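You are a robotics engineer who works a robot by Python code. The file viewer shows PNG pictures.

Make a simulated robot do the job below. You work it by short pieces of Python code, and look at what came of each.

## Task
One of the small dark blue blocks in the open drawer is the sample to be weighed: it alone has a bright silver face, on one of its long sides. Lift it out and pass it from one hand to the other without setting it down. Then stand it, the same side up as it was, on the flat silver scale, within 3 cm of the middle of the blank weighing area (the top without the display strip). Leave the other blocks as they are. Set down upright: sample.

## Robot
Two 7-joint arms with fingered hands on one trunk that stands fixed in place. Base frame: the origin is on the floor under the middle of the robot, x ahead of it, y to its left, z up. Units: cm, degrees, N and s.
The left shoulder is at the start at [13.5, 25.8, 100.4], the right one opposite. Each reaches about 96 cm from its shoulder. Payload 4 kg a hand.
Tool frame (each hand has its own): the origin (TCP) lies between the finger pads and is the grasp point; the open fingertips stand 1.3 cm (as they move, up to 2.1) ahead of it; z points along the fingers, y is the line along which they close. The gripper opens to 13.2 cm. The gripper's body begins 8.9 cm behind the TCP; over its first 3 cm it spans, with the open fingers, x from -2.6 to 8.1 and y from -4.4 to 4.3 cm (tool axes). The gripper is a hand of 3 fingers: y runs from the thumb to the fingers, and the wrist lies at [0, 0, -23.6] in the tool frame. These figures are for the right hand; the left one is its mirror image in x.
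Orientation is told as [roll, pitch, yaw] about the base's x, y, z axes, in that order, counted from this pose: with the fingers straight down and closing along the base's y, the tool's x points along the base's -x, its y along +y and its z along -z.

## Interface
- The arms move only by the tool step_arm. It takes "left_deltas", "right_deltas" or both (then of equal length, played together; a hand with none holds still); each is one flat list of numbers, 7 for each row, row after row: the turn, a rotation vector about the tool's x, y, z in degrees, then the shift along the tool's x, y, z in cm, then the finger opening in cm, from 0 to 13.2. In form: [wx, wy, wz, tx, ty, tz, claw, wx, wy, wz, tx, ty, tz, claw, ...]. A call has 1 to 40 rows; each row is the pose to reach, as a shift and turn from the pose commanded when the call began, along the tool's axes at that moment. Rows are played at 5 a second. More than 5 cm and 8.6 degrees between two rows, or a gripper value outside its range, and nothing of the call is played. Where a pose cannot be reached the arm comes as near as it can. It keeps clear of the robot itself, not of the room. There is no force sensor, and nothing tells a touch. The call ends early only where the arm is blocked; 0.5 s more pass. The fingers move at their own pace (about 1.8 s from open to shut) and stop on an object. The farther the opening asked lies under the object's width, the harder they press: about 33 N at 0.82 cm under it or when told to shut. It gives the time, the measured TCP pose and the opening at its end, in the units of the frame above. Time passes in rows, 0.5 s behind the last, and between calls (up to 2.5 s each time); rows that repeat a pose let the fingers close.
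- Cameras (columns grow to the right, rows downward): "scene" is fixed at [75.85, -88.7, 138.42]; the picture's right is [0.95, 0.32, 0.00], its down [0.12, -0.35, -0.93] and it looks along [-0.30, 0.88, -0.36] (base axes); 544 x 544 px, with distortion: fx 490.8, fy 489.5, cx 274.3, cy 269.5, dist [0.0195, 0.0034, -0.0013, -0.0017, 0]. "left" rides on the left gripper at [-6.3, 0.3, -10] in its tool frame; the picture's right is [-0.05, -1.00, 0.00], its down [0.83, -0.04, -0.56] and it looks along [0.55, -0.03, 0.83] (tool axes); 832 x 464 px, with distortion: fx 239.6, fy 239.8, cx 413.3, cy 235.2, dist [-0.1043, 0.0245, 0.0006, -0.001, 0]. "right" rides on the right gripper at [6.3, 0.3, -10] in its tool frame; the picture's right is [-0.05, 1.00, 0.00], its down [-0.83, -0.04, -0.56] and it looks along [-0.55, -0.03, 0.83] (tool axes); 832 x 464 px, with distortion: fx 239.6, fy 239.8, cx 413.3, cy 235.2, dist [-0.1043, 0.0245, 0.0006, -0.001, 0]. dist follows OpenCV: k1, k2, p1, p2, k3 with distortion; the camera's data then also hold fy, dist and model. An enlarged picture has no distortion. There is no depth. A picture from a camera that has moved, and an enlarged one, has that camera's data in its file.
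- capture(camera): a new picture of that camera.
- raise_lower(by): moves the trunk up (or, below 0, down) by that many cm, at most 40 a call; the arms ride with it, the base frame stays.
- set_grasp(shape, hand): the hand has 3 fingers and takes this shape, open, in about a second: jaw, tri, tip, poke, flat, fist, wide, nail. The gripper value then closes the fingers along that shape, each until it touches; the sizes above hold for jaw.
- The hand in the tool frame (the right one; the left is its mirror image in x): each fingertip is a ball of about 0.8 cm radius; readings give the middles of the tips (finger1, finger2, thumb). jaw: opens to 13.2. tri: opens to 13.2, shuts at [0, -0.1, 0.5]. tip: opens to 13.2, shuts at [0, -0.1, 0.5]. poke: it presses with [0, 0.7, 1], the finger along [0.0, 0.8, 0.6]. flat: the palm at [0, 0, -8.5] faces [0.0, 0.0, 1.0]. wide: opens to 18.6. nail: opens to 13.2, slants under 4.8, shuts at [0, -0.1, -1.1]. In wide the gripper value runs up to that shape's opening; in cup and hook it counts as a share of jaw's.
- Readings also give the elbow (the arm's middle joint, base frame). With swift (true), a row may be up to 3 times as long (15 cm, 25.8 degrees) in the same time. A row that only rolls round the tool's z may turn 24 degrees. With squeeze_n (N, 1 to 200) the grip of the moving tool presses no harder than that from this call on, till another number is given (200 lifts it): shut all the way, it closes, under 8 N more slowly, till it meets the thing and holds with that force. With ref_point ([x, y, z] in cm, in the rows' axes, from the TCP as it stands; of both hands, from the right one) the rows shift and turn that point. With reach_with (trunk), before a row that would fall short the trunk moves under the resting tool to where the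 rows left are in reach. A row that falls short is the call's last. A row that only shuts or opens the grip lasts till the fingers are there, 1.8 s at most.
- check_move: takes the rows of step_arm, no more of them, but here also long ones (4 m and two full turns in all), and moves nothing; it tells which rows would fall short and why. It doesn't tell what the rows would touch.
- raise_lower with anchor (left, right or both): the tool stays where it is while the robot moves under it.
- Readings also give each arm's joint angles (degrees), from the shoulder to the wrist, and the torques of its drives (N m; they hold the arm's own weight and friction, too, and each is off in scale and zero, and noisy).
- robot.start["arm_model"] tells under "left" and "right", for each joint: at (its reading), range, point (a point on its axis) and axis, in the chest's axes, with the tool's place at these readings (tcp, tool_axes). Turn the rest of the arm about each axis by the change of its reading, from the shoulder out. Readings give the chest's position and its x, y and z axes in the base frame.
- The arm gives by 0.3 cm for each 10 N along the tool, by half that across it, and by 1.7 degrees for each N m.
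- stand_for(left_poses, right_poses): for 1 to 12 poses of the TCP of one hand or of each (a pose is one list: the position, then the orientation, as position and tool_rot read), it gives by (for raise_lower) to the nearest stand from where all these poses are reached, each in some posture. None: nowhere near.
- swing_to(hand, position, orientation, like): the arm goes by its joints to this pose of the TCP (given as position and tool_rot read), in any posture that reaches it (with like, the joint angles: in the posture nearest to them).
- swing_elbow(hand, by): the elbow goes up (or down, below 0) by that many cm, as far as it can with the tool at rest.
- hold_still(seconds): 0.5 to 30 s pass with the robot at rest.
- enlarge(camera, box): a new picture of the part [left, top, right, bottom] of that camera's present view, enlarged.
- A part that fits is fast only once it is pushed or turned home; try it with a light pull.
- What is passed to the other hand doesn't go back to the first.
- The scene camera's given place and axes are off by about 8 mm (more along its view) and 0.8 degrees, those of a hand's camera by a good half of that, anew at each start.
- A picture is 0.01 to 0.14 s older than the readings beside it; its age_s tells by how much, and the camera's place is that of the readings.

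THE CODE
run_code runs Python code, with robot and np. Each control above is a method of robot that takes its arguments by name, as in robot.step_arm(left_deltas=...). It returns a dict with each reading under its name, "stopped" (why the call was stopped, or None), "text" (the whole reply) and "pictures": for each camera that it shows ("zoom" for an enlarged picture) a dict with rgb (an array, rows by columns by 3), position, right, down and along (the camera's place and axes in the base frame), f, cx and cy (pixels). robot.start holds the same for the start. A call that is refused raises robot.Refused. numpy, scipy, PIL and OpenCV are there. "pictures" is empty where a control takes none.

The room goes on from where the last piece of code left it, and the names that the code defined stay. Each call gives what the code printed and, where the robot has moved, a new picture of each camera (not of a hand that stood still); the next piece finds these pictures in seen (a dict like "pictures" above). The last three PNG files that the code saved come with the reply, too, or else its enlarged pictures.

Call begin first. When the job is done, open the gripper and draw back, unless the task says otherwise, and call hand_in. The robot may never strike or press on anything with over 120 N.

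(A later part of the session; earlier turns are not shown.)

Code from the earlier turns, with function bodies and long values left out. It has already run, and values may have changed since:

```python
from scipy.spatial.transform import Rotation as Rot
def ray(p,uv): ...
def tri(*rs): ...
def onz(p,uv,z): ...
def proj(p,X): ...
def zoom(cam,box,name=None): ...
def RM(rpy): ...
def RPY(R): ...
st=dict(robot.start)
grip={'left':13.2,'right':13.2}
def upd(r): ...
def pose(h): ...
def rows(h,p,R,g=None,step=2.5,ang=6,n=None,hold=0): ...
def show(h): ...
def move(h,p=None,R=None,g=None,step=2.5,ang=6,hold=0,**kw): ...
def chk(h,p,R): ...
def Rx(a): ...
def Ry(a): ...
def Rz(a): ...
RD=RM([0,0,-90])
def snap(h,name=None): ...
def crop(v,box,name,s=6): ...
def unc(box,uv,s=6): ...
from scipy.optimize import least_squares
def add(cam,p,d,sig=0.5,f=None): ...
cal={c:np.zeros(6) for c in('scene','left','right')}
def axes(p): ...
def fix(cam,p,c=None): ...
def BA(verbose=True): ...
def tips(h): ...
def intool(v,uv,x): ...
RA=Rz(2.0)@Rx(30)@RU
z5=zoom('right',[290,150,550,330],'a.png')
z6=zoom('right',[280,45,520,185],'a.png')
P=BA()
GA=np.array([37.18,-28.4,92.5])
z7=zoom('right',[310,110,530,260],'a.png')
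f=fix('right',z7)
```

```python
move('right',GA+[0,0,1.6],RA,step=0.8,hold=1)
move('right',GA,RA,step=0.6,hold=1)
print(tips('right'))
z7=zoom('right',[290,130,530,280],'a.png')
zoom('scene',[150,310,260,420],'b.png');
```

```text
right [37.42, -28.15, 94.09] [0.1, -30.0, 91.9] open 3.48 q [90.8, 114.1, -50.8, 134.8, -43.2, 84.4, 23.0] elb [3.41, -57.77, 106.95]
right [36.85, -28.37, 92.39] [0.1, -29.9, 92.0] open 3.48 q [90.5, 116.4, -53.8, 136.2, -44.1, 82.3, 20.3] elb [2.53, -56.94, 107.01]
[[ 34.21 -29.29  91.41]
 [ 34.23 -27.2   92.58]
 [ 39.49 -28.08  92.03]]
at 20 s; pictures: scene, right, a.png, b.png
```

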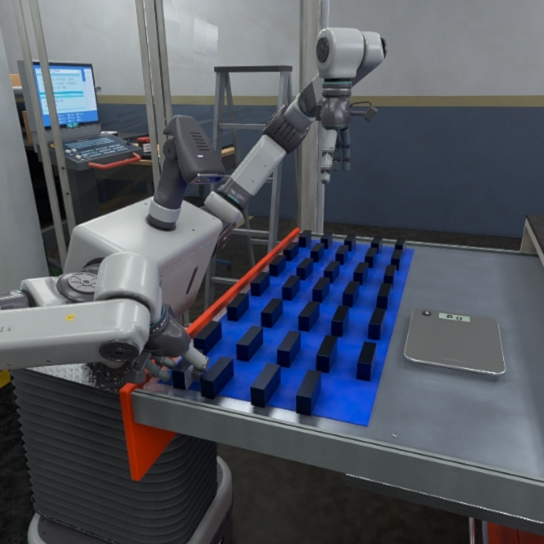

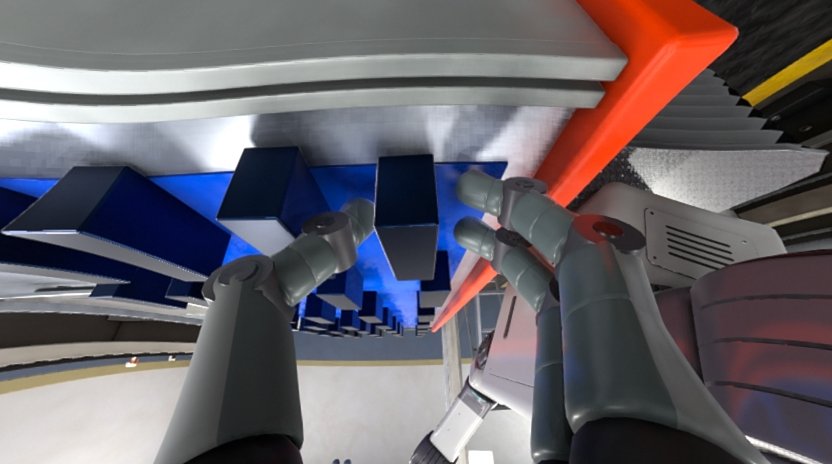

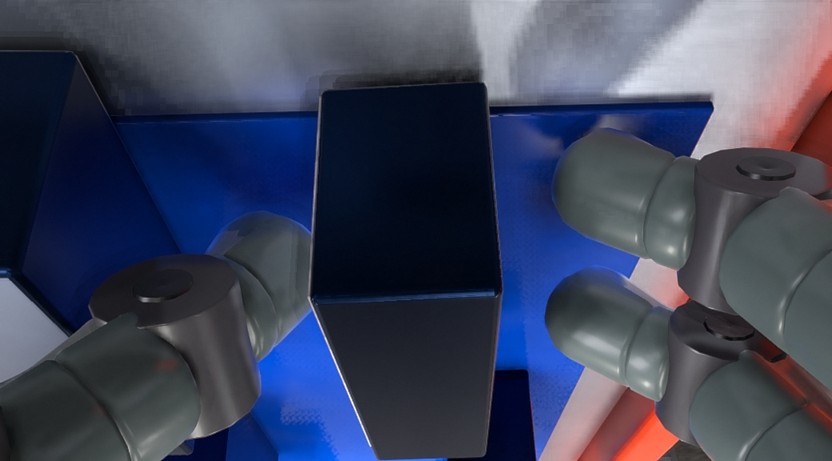

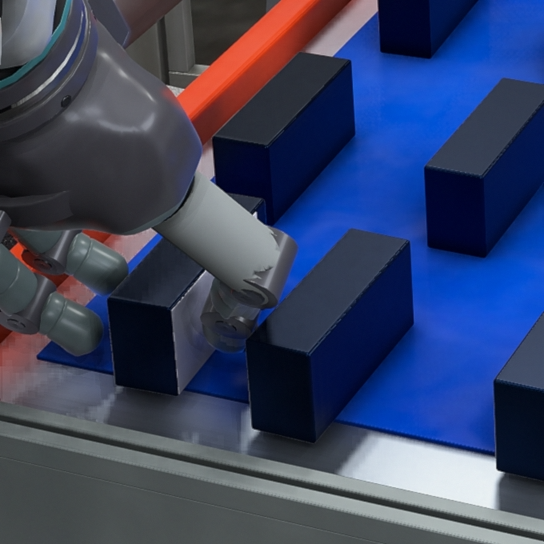

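```python
Ln,Wd,Ht=7.45,2.32,3.47
def corners(c,R):
    d={}
    for n,(sx,sy) in dict(zip('0123',[(-1,-1),(1,-1),(1,1),(-1,1)])).items():
        d['s'+n]=c+R@np.array([sx*Wd/2,sy*Ln/2,Ht/2]); d['sb'+n]=c+R@np.array([sx*Wd/2,sy*Ln/2,-Ht/2])
    return d
def fitblock(items,c0,R0_,rot=True):
    def res(x):
        C=corners(x[:3],Rot.from_rotvec(x[3:]*rot,degrees=True).as_matrix()@R0_); r=[]
        for p,d in items:
            for n,uv in d.items(): r+=list((proj(p,C[n])[0]-uv)/p['f']*800)
        return np.array(r+list(x[3:]*0.01))
    s=least_squares(res,np.r_[c0,0,0,0]); print('fit rms',np.sqrt(np.mean(s.fun**2)))
    return s.x[:3],Rot.from_rotvec(s.x[3:]*rot,degrees=True).as_matrix()@R0_
c,Rb=fitblock([(fix('right',z7),dict(s0=(502,294),s1=(311,301),s2=(375,461),s3=(487,459),sb0=(486,82),sb1=(321,90)))],np.array([37.2,-26.2,91.8]),Rz(2))
p,R=pose('right')
print(c,Rot.from_matrix(Rb).as_euler('xyz',degrees=True),'in tool',R.T@(c-p))
print('tips in block',(tips('right')-c)@Rb)
```

```text
fit rms 1.478219130755071
[ 37.18 -26.33  92.05] [0.09 0.32 2.09] in tool [-1.59 -0.4   1.3 ]
tips in block [[-3.07 -2.85 -0.66]
 [-2.99 -0.75  0.51]
 [ 2.24 -1.83 -0.  ]]
at 20 s; pictures: none, as the robot has not moved
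```

```python
cmd={h:pose(h) for h in('left','right')}
def rows(h,p,R,g=None,step=2.5,ang=6,n=None,hold=0):
    p0,Rc=cmd[h]
    if p is None:p=p0
    if R is None:R=Rc
    t=Rc.T@(np.array(p,float)-p0); w=Rot.from_matrix(Rc.T@R).as_rotvec(degrees=True)
    if n is None: n=int(max(1,np.ceil(np.linalg.norm(t)/step),np.ceil(np.linalg.norm(w)/ang)))
    g=grip[h] if g is None else g
    out=[]
    for i in list(range(1,n+1))+[n]*hold:
        out+=list(w*i/n)+list(t*i/n)+[g]
    return [float(x) for x in out]
def move(h,p=None,R=None,g=None,step=2.5,ang=6,hold=0,**kw):
    r=upd(robot.step_arm(**{h+'_deltas':rows(h,p,R,g,step,ang,hold=hold)},**kw))
    if g is not None: grip[h]=g
    cmd[h]=(cmd[h][0] if p is None else np.array(p,float), cmd[h][1] if R is None else R)
    if r.get('stopped') or np.linalg.norm(cmd[h][0]-pose(h)[0])>0.8:
        print('DEVIATION',r['text'][:400]); cmd[h]=pose(h)
    show(h); return r
def rel(h,d,**kw): return move(h,cmd[h][0]+np.array(d,float),**kw)
rel('right',[0.37,-0.1,0.1],hold=1)
move('right',g=0,hold=4,squeeze_n=15)
print(st['right_fingertips'])
z8=zoom('right',[290,130,530,290],'a.png')
zoom('scene',[150,310,260,420],'b.png');
```

```text
right [37.37, -28.61, 92.44] [0.1, -29.9, 92.0] open 3.48 q [90.1, 115.5, -53.4, 135.4, -44.4, 82.4, 20.5] elb [2.78, -57.85, 106.86]
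right [37.36, -28.58, 92.6] [0.1, -29.9, 92.0] open 2.1 q [90.1, 115.5, -53.3, 135.4, -44.3, 82.6, 20.6] elb [2.78, -57.85, 106.86]
[[1.25, 1.85, 0.5], [-1.21, 1.85, 0.52], [0.02, -1.81, 0.43]]
at 23 s; pictures: scene, right, a.png, b.png
```

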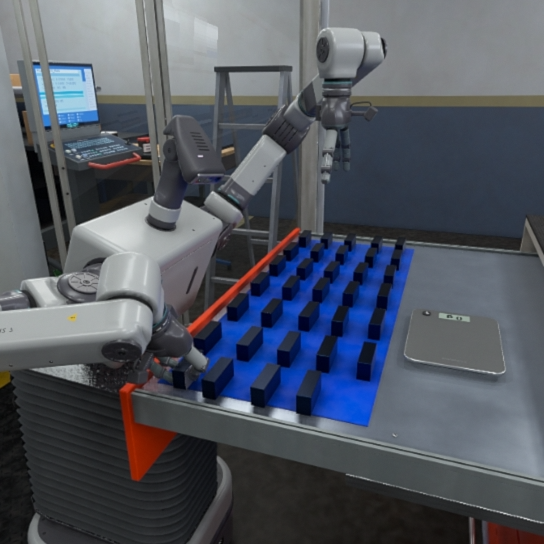

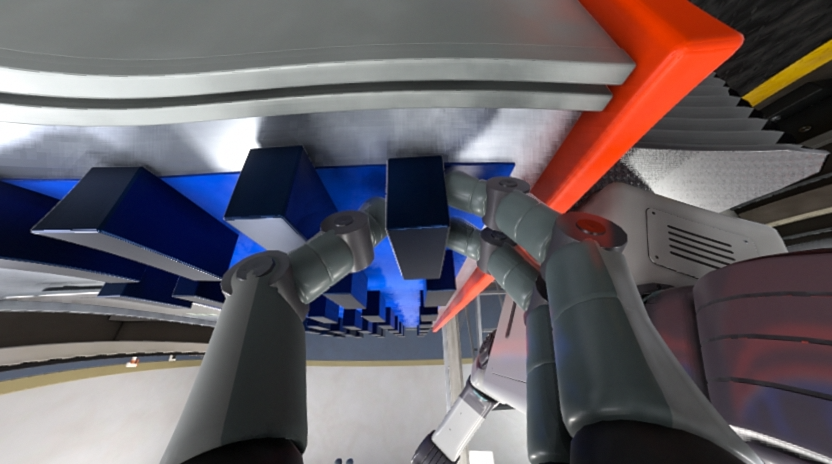

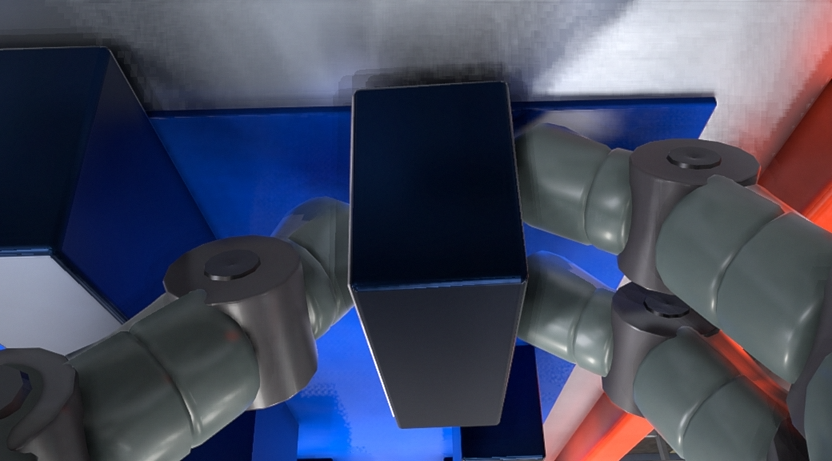

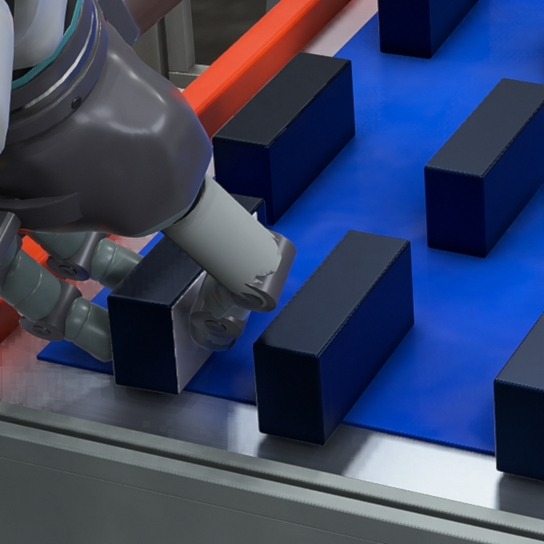

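```python
rel('right',[-0.1,0,2.0],step=0.7)
rel('right',[0,0,7],step=1.5,hold=1)
z9=zoom('right',[290,130,530,290],'a.png')
zoom('scene',[150,290,280,420],'b.png');
```

```text
right [37.31, -28.62, 94.71] [0.1, -29.9, 92.0] open 2.1 q [90.6, 114.3, -49.9, 134.0, -42.5, 85.3, 22.7] elb [3.19, -57.68, 106.79]
right [37.43, -28.73, 101.5] [0.1, -29.8, 92.0] open 2.1 q [91.8, 105.3, -38.2, 127.3, -39.3, 95.2, 32.9] elb [7.49, -59.23, 105.16]
at 26 s; pictures: scene, right, a.png, b.png
```

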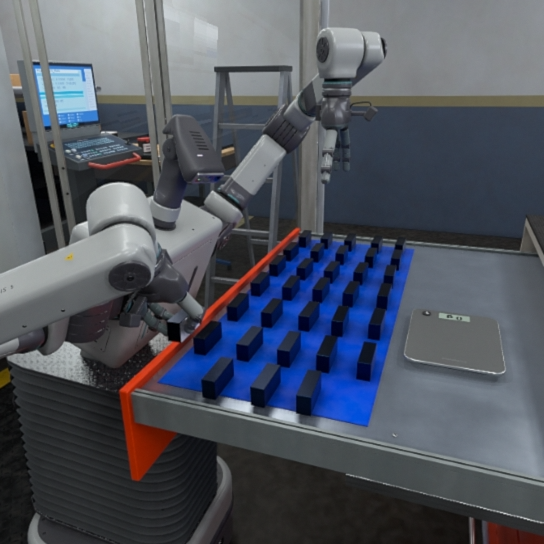

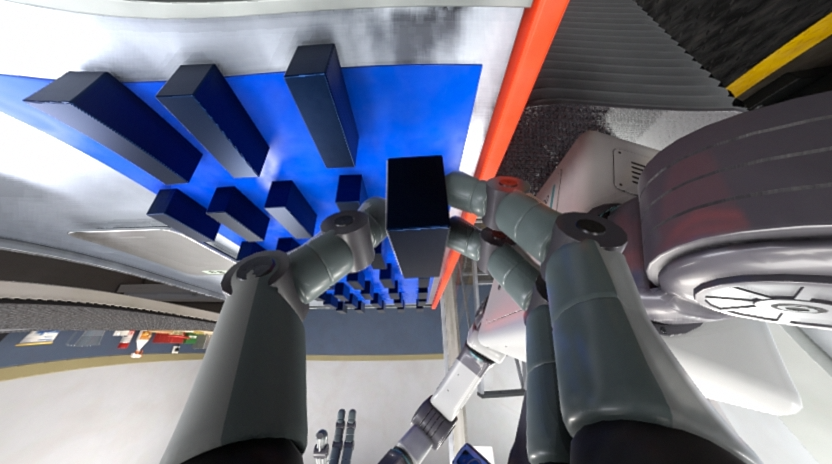

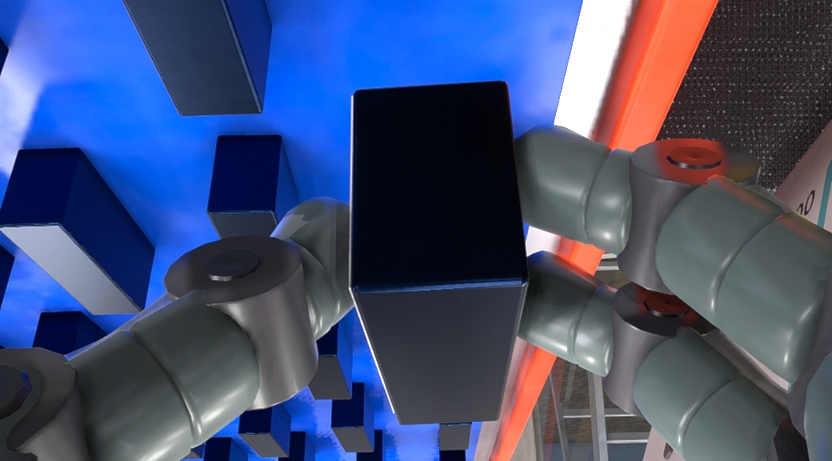

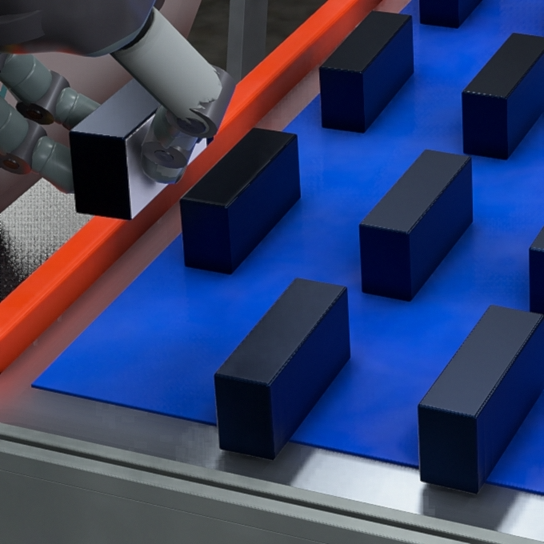

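```python
c,Rb=fitblock([(fix('right',z9),dict(s0=(528,282),s1=(352,290),s2=(398,425),s3=(499,421),sb0=(507,81),sb1=(353,90)))],np.array([37.2,-26.2,101]),Rz(2))
p,R=pose('right'); cA=R.T@(c-p); RbA=R.T@Rb
print(c,Rot.from_matrix(Rb).as_euler('xyz',degrees=True),'in tool',cA); print('tips in block',(tips('right')-c)@Rb)
RB=Rx(-45)@RD
chk('left',[74,12,110],Rx(-25)@RM([0,0,-45]))
move('left',[74,12,110],Rx(-25)@RM([0,0,-45]),step=3,ang=7,hold=1)
vl1=snap('left','v1.png')
move('left',[80,12,106],RB,step=3,ang=7,hold=1)
vl2=snap('left')
```

```text
fit rms 1.3062894466153545
[ 37.21 -26.51 100.8 ] [-1.95 -0.1   2.13] in tool [-1.58  0.14  1.71]
tips in block [[-1.72 -3.04 -0.46]
 [-1.71 -0.94  0.82]
 [ 1.95 -2.04  0.24]]
every row is in reach
left fingertips at the last pose, as now bent (base frame): [[80.0, 16.0, 107.9], [78.3, 17.5, 107.1], [68.6, 7.3, 112.0]]
left [73.89, 12.18, 110.28] [-17.9, -17.5, -42.5] open 13.17 q [142.7, 25.9, -99.7, 47.3, -49.5, 99.1, -106.9] elb [40.96, 37.78, 116.24]
left [79.89, 12.32, 106.15] [0.2, -44.9, -90.3] open 13.17 q [129.1, 26.7, -90.9, 39.0, -42.3, 91.6, -161.0] elb [43.84, 38.26, 109.56]
at 31 s; pictures: scene, left, v1.png
```

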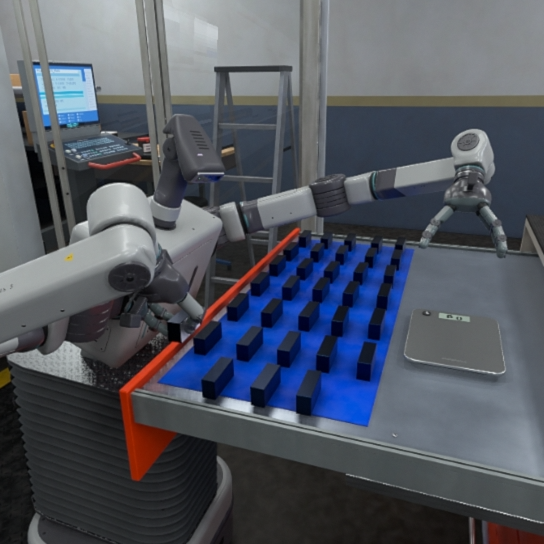

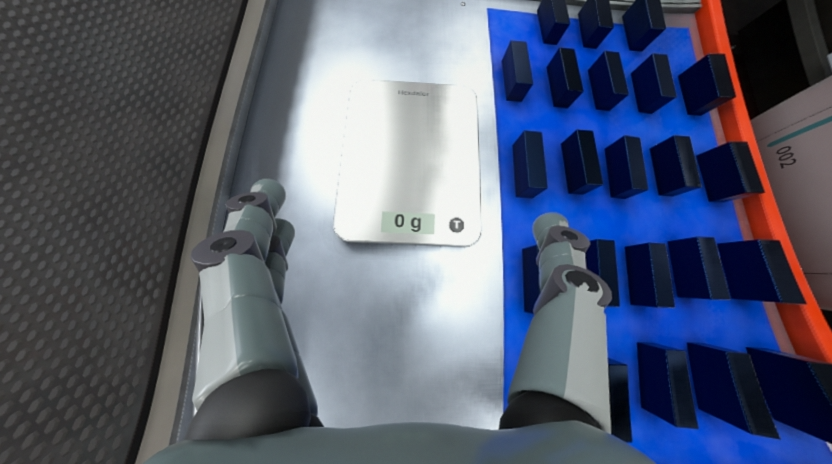

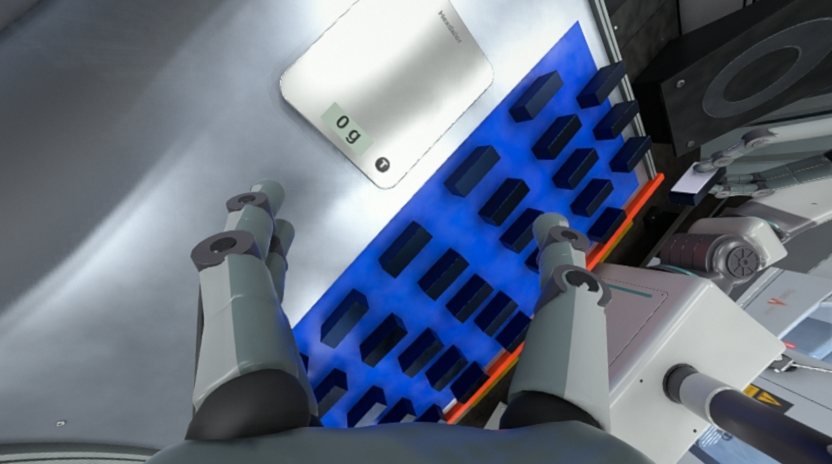

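```python
zl2=zoom('left',[260,70,580,250],'a.png')
BL=(270,70,470,200)
crop(vl1,BL,'b.png',5)
zb2=zoom('scene',[395,290,515,390],'c.png')
```

```text
at 31 s; pictures: a.png, b.png, c.png
```

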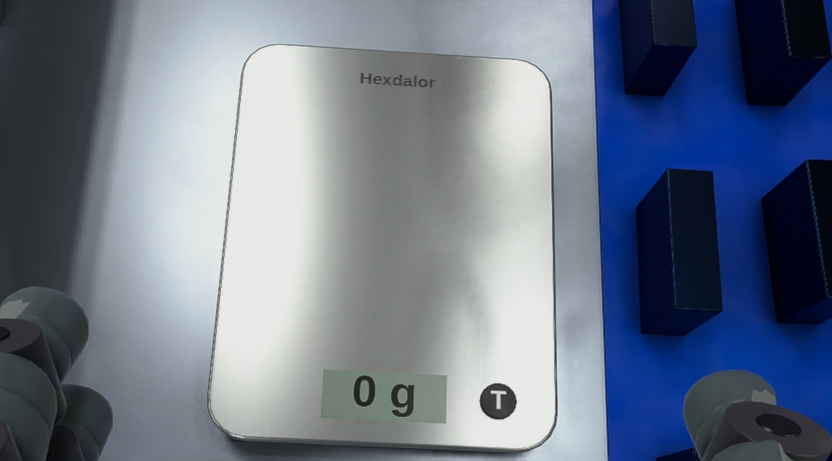

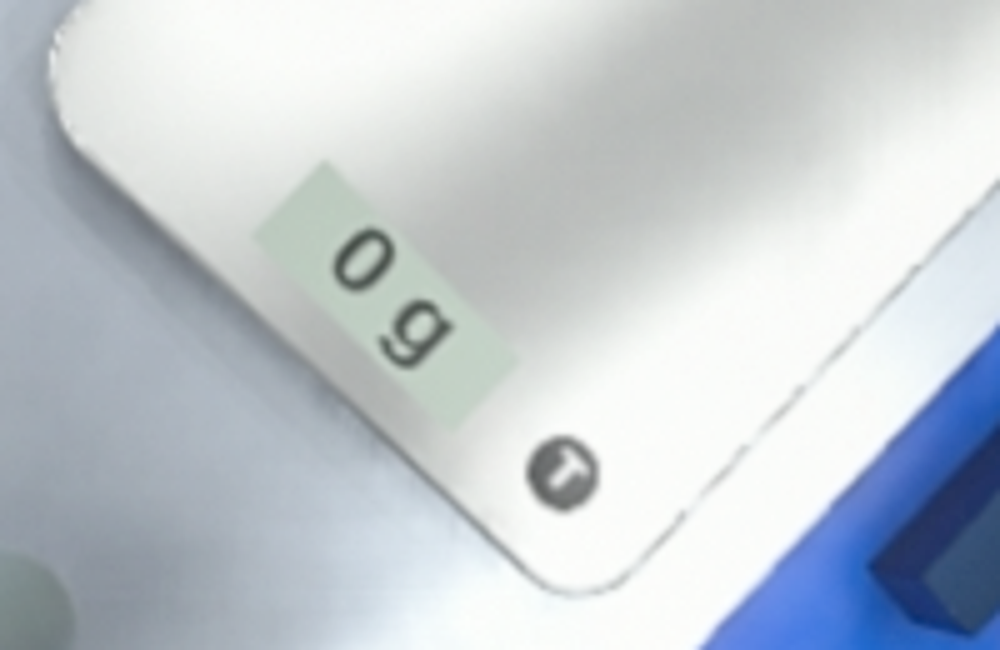

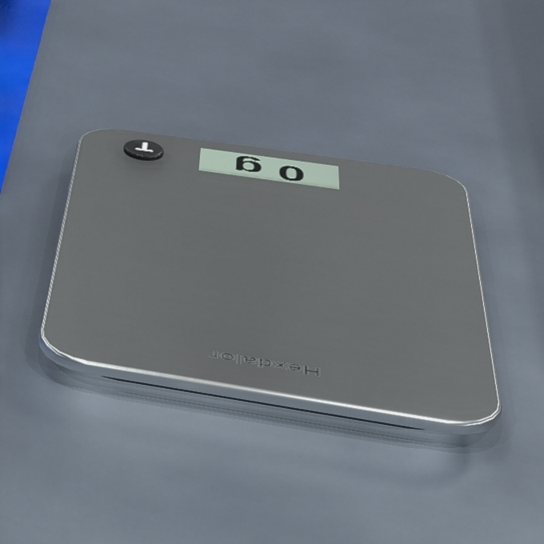

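```python
add('left',zl2,dict(d0=(447,376),d1=(323,369),d2=(320,418),d3=(446,423),T=(498,400)),0.4)
add('scene',zb2,dict(d0=(199,171),d1=(339,189),d2=(339,166),d3=(200,148),T=(144,148)),0.4)
add('left',vl1,dict(d0=(520,360),d1=(325,159),d2=(253,234),d3=(454,430),T=(564,472)),0.5,lambda uv:unc(BL,uv,5))
add('left',vl1,dict(m1=(577.5,21)),0.8); add('left',vl2,dict(m1=(487,9),screw=(463,4)),0.8)
P=BA()
zt=np.mean([P[k][2] for k in('d0','d1','d2','d3')]); print('top z',zt)
f=fix('left',zl2)
for n,uv in dict(xp1=(238,100),xp2=(211,380),xm1=(551,110),xm2=(556,400),ym1=(300,45),ym2=(500,58),yp1=(260,438),yp2=(500,447)).items(): print(n,onz(f,uv,zt))
f=fix('scene',zb2)
for n,uv in dict(xp1=(470,215),xp2=(496,390),xm1=(74,165),xm2=(46,320),ym1=(100,367),ym2=(440,420),yp1=(130,130),yp2=(420,169)).items(): print(n,onz(f,uv,zt))
print(proj(fix('left',zl2),tips('left')))
```

```text
rms 0.8462892544082798 {'scene': array([-0.97,  0.3 , -1.41,  0.06, -0.45,  0.22]), 'left': array([-0.33,  0.18, -0.32, -0.03,  0.14,  0.02]), 'right': array([-0.29,  0.2 ,  1.2 , -0.44, -0.01,  0.17])}
T [74.99  8.62 91.94]
d0 [77.47  7.45 91.72]
d1 [83.46  7.41 91.8 ]
d2 [83.47  9.78 91.8 ]
d3 [77.47  9.78 91.78]
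m0 [ 32.54 -29.22  89.86]
m1 [ 68.67 -29.36  90.06]
n0 [ 41.67 -30.78  93.46]
n1 [ 44.03 -30.81  93.43]
n2 [ 44.34 -23.39  93.44]
n3 [ 42.   -23.3   93.45]
nb0 [ 41.71 -30.72  89.96]
nb1 [ 44.04 -30.83  90.01]
s0 [ 36.13 -30.02  93.46]
s1 [ 38.44 -29.89  93.43]
s2 [ 38.2  -22.42  93.41]
s3 [ 35.87 -22.57  93.48]
sb0 [ 36.12 -29.97  89.97]
sb1 [ 38.45 -29.9   89.99]
screw [ 72.72 -30.03  90.02]
big right n0 (414.2, 202.8) [ 3.37 -0.08]
top z 91.77553244096512
xp1 [88.85 -7.3  91.78]
xp2 [88.79  8.15 91.78]
xm1 [72.02 -7.74 91.78]
xm2 [72.12  8.45 91.78]
ym1 [ 85.8  -10.96  91.78]
ym2 [ 74.8  -10.86  91.78]
yp1 [86.23 10.87 91.78]
yp2 [74.87 10.87 91.78]
xp1 [88.86  6.65 91.78]
xp2 [88.77 -8.21 91.78]
xm1 [72.    6.15 91.78]
xm2 [72.07 -8.36 91.78]
ym1 [ 74.38 -11.31  91.78]
ym2 [ 86.63 -11.08  91.78]
yp1 [74.22 10.76 91.78]
yp2 [87.02 10.72 91.78]
[[ 62.38 326.89]
 [ 91.62 417.5 ]
 [741.47 405.91]]
at 31 s; pictures: none, as the robot has not moved
```

```python
move('left',[76,16,110],RB,g=4.0,hold=2)
RA2=RbA.T   # tool orientation that makes the block level and along y
HC=np.array([76.,-2,104])
pA=HC-RA2@cA
print(pA,RPY(RA2))
chk('right',pA,RA2)
zt1=zoom('left',[300,140,520,270],'a.png')
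print(st['left_fingertips'],proj(fix('left',zt1),tips('left')))
```

```text
left [75.86, 16.29, 110.16] [0.2, -44.9, -90.3] open 5.89 q [132.5, 34.8, -88.8, 47.9, -42.9, 94.2, -156.9] elb [41.32, 42.54, 110.94]
[ 76.14  -4.24 104.62] [  0.23 -31.75  89.81]
every row is in reach
right fingertips at the last pose, as now bent (base frame): [[74.4, -5.0, 103.7], [74.4, -3.0, 105.0], [78.0, -4.0, 104.5]]
[[-1.21, 3.22, 0.73], [1.19, 3.24, 0.58], [-0.04, -4.48, 0.5]] [[232.19 209.31]
 [241.08 350.89]
 [739.23 309.05]]
at 33 s; pictures: scene, left, a.png
```

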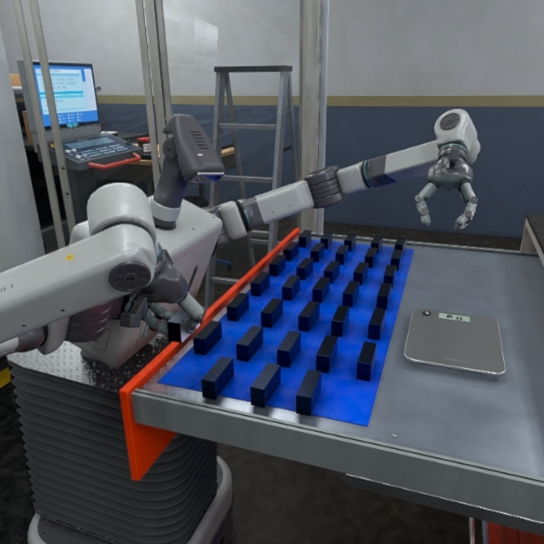

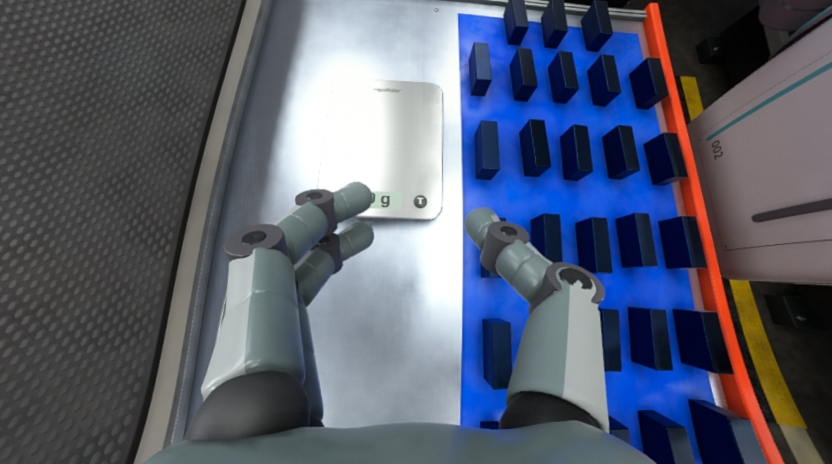

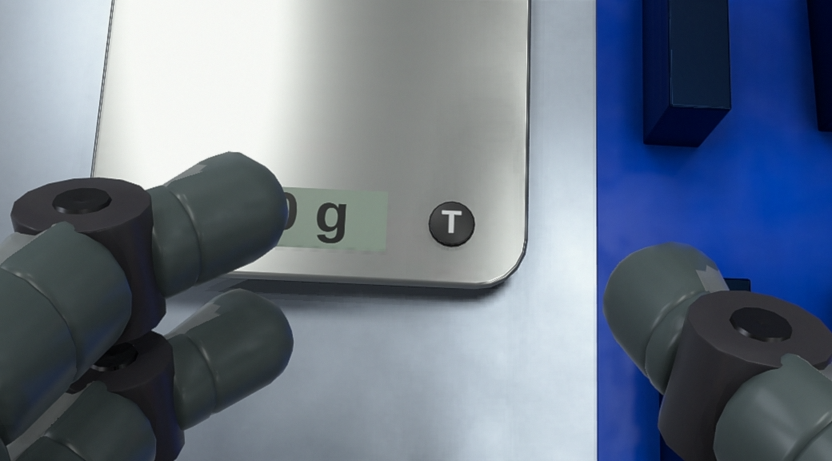

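```python
move('right',[41,-27,104.6],RA2,step=2)
move('right',pA,RA2,step=2.5,hold=2)
move('left',[76,6,109],RB,g=4.2,step=2,hold=2)
zh=zoom('left',[300,100,540,270],'a.png')
zr=zoom('right',[290,130,530,290],'b.png')
print(st['left_fingertips'],proj(fix('left',zh),tips('left')))
p,R=pose('right'); C=corners(p+R@cA,R@RbA)
for n in C: print(n,proj(fix('left',zh),C[n]),proj(fix('right',zr),C[n]))
```

```text
right [41.17, -27.08, 104.55] [-0.1, -31.3, 90.1] open 2.12 q [90.0, 86.9, -29.1, 119.9, -45.7, 101.0, 47.4] elb [17.57, -59.8, 102.21]
right [76.19, -4.22, 104.74] [0.0, -31.4, 89.9] open 2.1 q [119.0, 16.6, -56.2, 46.7, -83.4, 102.1, 36.3] elb [46.36, -32.72, 106.45]
left [75.79, 6.15, 108.97] [0.2, -44.9, -90.3] open 4.24 q [132.9, 28.2, -90.3, 52.0, -41.9, 85.7, -150.5] elb [42.94, 38.9, 111.46]
[[-1.19, 2.91, 0.46], [1.12, 2.85, 0.53], [-0.02, -3.0, 0.39]] [[265.95 271.47]
 [276.2  368.69]
 [556.51 338.31]]
s0 [[443.31 -33.49]] [[529.57 276.44]]
sb0 [[431.59  50.48]] [[507.67  72.36]]
s1 [[362.91 -38.45]] [[353.25 285.11]]
sb1 [[364.16  46.64]] [[356.01  81.17]]
s2 [[350.88 202.42]] [[399.43 422.33]]
sb2 [[354.3  251.87]] [[397.24 288.78]]
s3 [[438.36 206.67]] [[498.46 418.08]]
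sb3 [[426.64 255.19]] [[487.98 284.34]]
at 42 s; pictures: scene, right, left, a.png, b.png
```

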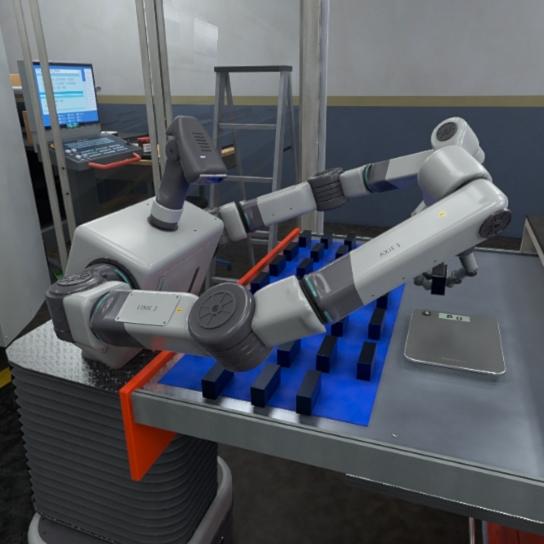

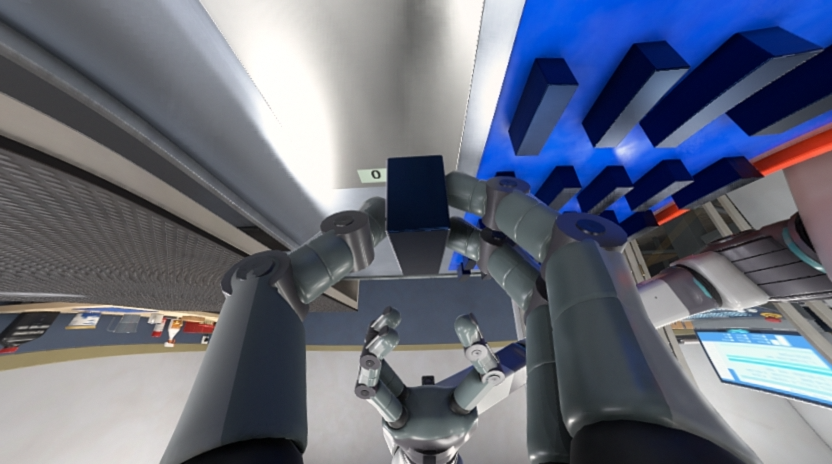

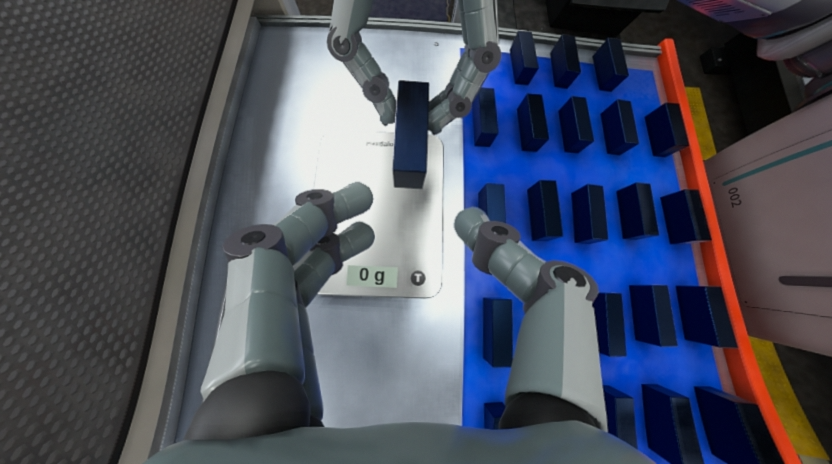

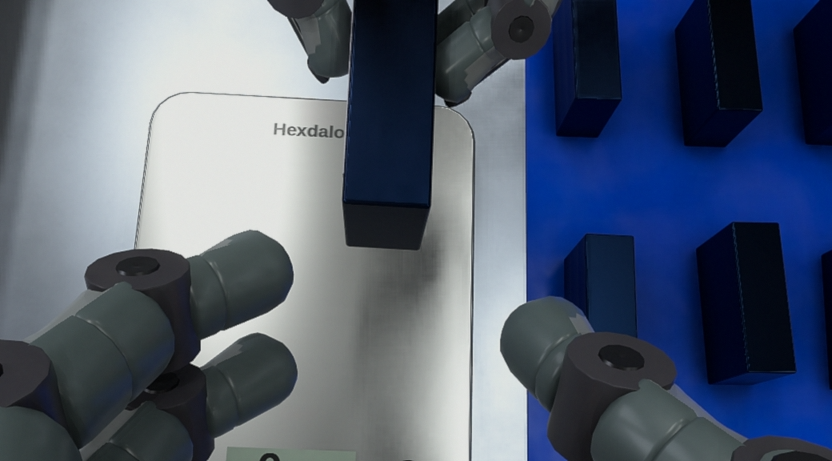

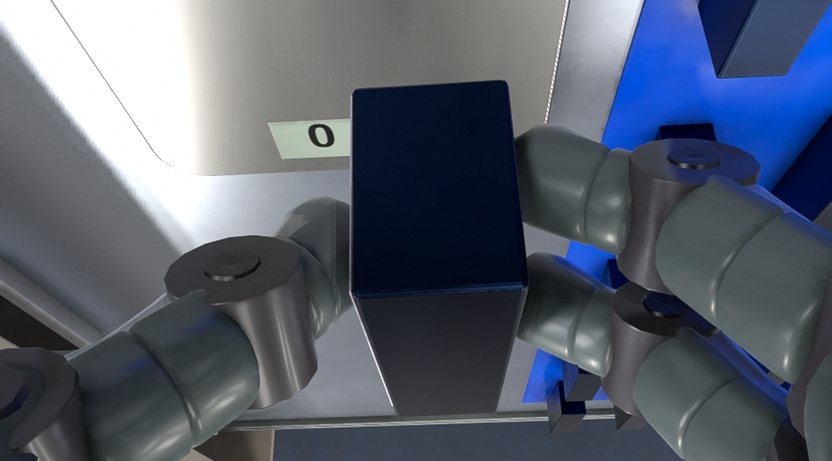

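```python
cal['left'][0]+=0.23
print(proj(fix('left',zh),tips('left')))
itR=(fix('right',zr),dict(s0=(528,286),s1=(352,295),s2=(396,416),s3=(497,412),sb0=(506,80),sb1=(353,90)))
itL=(fix('left',zh),dict(s2=(342,203),s3=(431,207),sb2=(346,246),sb3=(420,249)))
for it in([itR],[itL,itR]):
    c,Rb=fitblock(it,HC,np.eye(3)); print(c,Rot.from_matrix(Rb).as_euler('xyz',degrees=True))
print('R tips in block',(tips('right')-c)@Rb)
print('L tips in block',(tips('left')-c)@Rb)
move('right',g=0,squeeze_n=24)
```

```text
[[254.09 271.47]
 [265.54 368.7 ]
 [545.38 338.32]]
fit rms 1.321805776465963
[ 76.22  -1.97 104.03] [-2.24 -0.48 -0.21]
fit rms 2.709745619179564
[ 76.2   -2.18 104.15] [-2.41 -0.37  0.07]
R tips in block [[-1.75 -2.95 -0.61]
 [-1.74 -0.89  0.75]
 [ 1.92 -1.98  0.19]]
L tips in block [[ 2.54  6.92  5.63]
 [ 2.48  8.58  4.01]
 [-3.37  7.85  4.91]]
right [76.31, -4.34, 104.74] [0.0, -31.4, 89.9] open 2.01 q [119.5, 16.5, -56.1, 46.4, -83.4, 102.3, 36.3] elb [46.36, -32.72, 106.45]
at 42 s; pictures: scene
```

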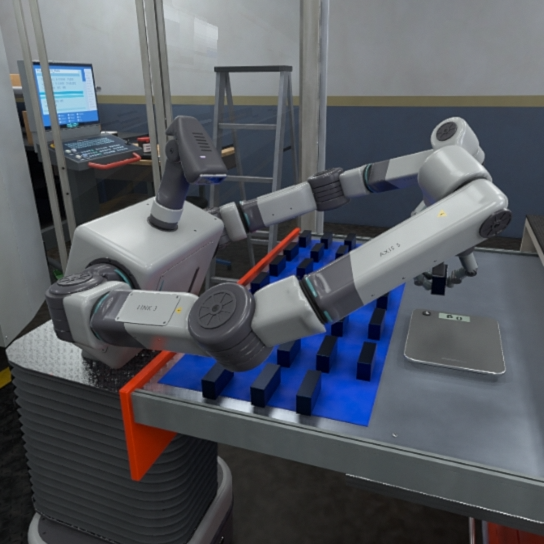

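```python
Rb=Rx(-2.4)
RBg=Rb@Rx(-38)@RD
tipB=c+Rb@np.array([0,1.8,0.25])
pB=tipB-0.45*RBg[:,2]+0.04*RBg[:,1]
print(pB,RPY(RBg))
cmd['left']=(0.5*(cmd['left'][0]+pose('left')[0]),cmd['left'][1])
move('left',pB-2.8*RBg[:,2],RBg,step=1.2,hold=2)
zh=zoom('left',[300,90,540,270],'a.png')
zr=zoom('right',[290,130,530,340],'b.png')
C=corners(c,Rb)
for n in C: print(n,proj(fix('left',zh),C[n]),proj(fix('right',zr),C[n]))
print(proj(fix('left',zh),tips('left')),proj(fix('right',zr),tips('left')))
```

```text
[ 76.24  -0.08 104.66] [ -0.  -40.4 -90. ]
left [76.15, 1.82, 106.95] [0.3, -40.4, -90.3] open 4.24 q [133.1, 22.3, -92.0, 49.9, -44.7, 84.3, -148.4] elb [44.14, 35.66, 111.63]
s0 [[461.32  46.5 ]] [[499.76 218.33]]
sb0 [[445.1 120.5]] [[484.36  56.72]]
s1 [[365.08  41.27]] [[364.91 224.49]]
sb1 [[368.04 116.59]] [[367.17  63.24]]
s2 [[351.81 349.42]] [[401.55 316.9 ]]
sb2 [[357.61 363.64]] [[400.07 214.53]]
s3 [[452.25 353.44]] [[476.52 313.91]]
sb3 [[437.35 366.77]] [[469.24 211.34]]
[[266.6  284.11]
 [277.38 376.75]
 [544.9  347.73]] [[338.62 368.43]
 [352.72 327.84]
 [542.27 341.38]]
at 44 s; pictures: scene, left, a.png, b.png
```

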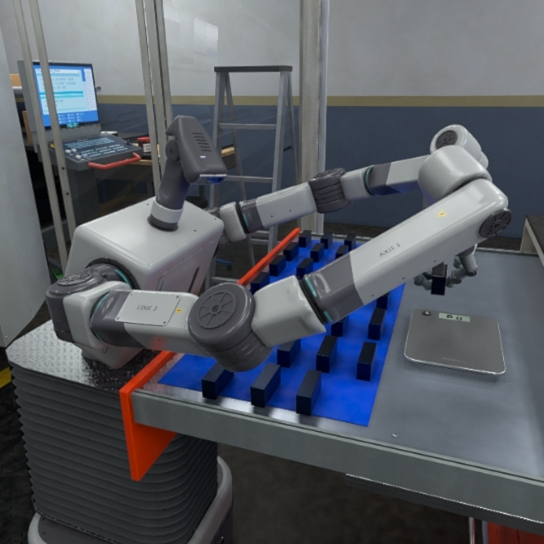

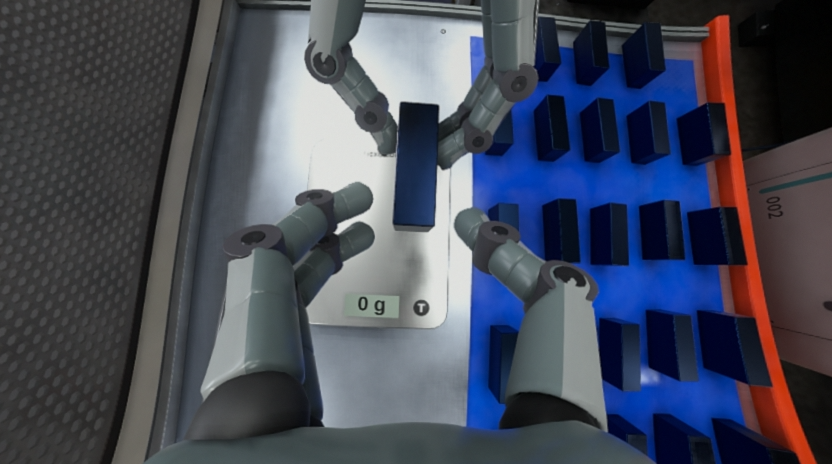

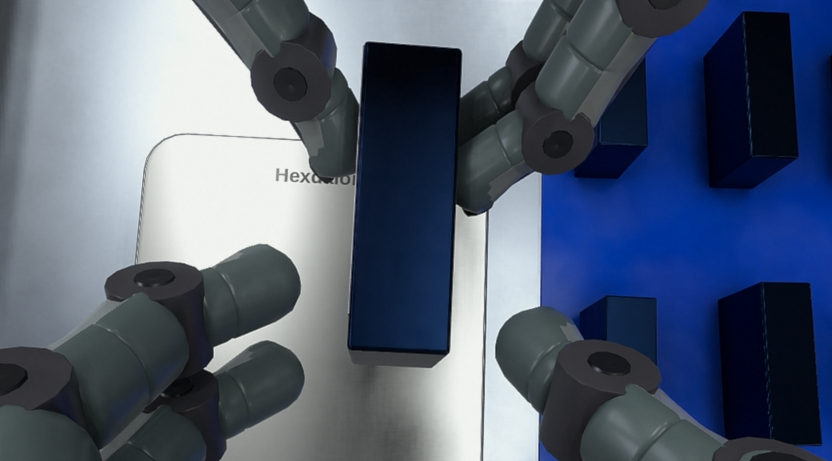

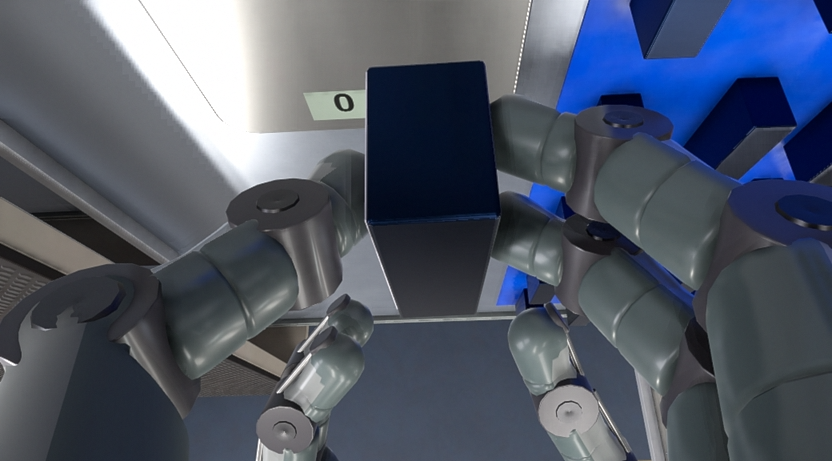

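```python
move('left',pB,RBg,step=0.8,hold=1)
zh=zoom('left',[300,110,540,290],'a.png')
zr=zoom('right',[290,130,530,340],'b.png')
print('L tips in block',(tips('left')-c)@Rb)
print(proj(fix('left',zh),tips('left')),proj(fix('right',zr),tips('left')))
for n in C: print(n,proj(fix('left',zh),C[n]),proj(fix('right',zr),C[n]))
```

```text
left [76.18, -0.03, 104.84] [0.2, -40.4, -90.3] open 4.24 q [131.4, 21.6, -92.0, 51.7, -45.5, 81.6, -147.7] elb [44.44, 35.43, 110.95]
L tips in block [[ 2.88  0.89  1.16]
 [ 2.83  2.67 -0.32]
 [-3.02  1.87  0.48]]
[[260.28 234.3 ]
 [271.45 327.52]
 [541.24 298.86]] [[327.71 276.21]
 [344.09 246.65]
 [543.57 254.3 ]]
s0 [[471.36   8.72]] [[500.93 220.54]]
sb0 [[449.94  90.93]] [[485.36  58.86]]
s1 [[354.84   2.21]] [[366.3 226.7]]
sb1 [[360.18  86.3 ]] [[368.33  65.38]]
s2 [[337.85 379.7 ]] [[402.31 318.02]]
sb2 [[347.48 376.65]] [[400.75 215.65]]
s3 [[460.5  384.22]] [[477.2  315.02]]
sb3 [[440.83 380.1 ]] [[469.86 212.44]]
at 45 s; pictures: scene, left, a.png, b.png
```

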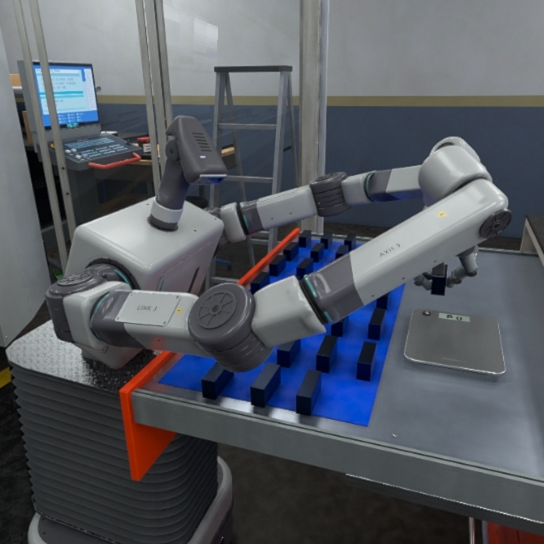

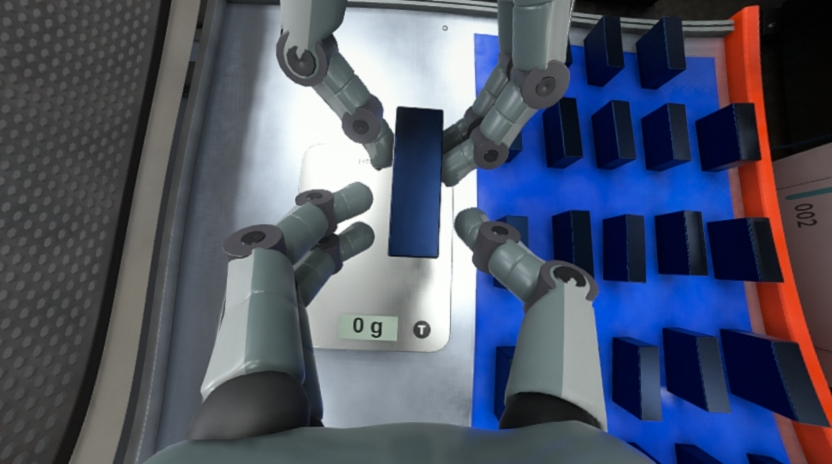

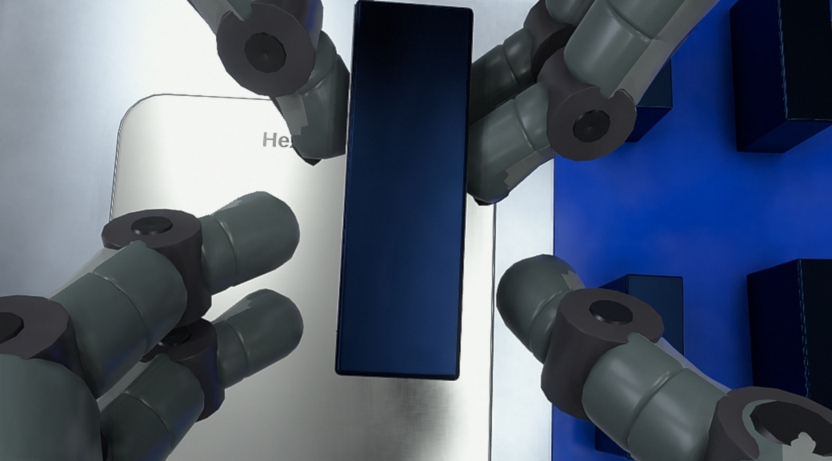

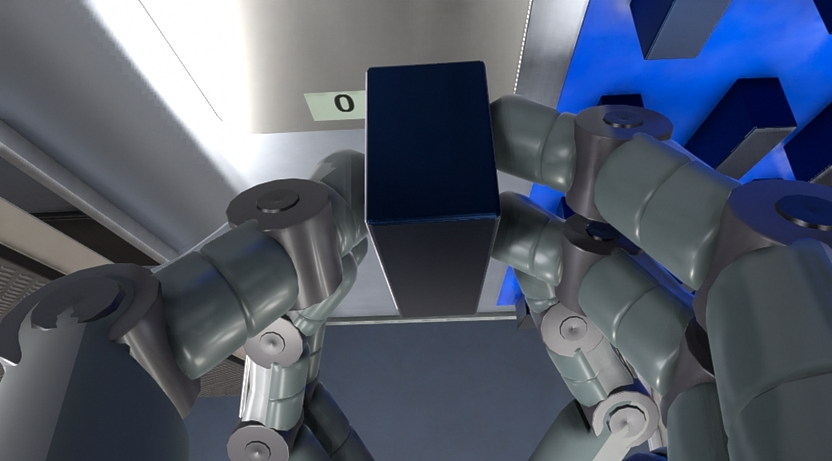

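```python
rel('left',[0,-0.08,-0.2])
move('left',g=0,hold=4,squeeze_n=24)
print(st['left_fingertips'],st['right_fingertips']); show('right')
zh=zoom('left',[300,90,540,290],'a.png')
zr=zoom('right',[290,130,530,340],'b.png')
zoom('scene',[400,240,490,330],'c.png');
```

```text
left [76.23, -0.1, 104.7] [0.3, -40.4, -90.3] open 4.24 q [131.3, 21.5, -92.0, 51.6, -45.6, 81.4, -147.7] elb [44.58, 35.53, 110.6]
left [76.22, -0.12, 104.68] [0.3, -40.4, -90.3] open 2.15 q [131.3, 21.5, -92.0, 51.7, -45.6, 81.3, -147.6] elb [44.58, 35.53, 110.6]
[[-1.21, 1.68, 0.44], [1.23, 1.69, 0.52], [-0.03, -1.86, 0.34]] [[1.25, 1.85, 0.5], [-1.21, 1.85, 0.52], [0.04, -1.69, 0.43]]
right [76.31, -4.36, 104.75] [-0.1, -31.6, 89.9] open 1.99 q [119.5, 16.5, -56.1, 46.4, -83.4, 102.3, 36.4] elb [46.33, -32.81, 106.19]
at 48 s; pictures: scene, left, a.png, b.png, c.png
```

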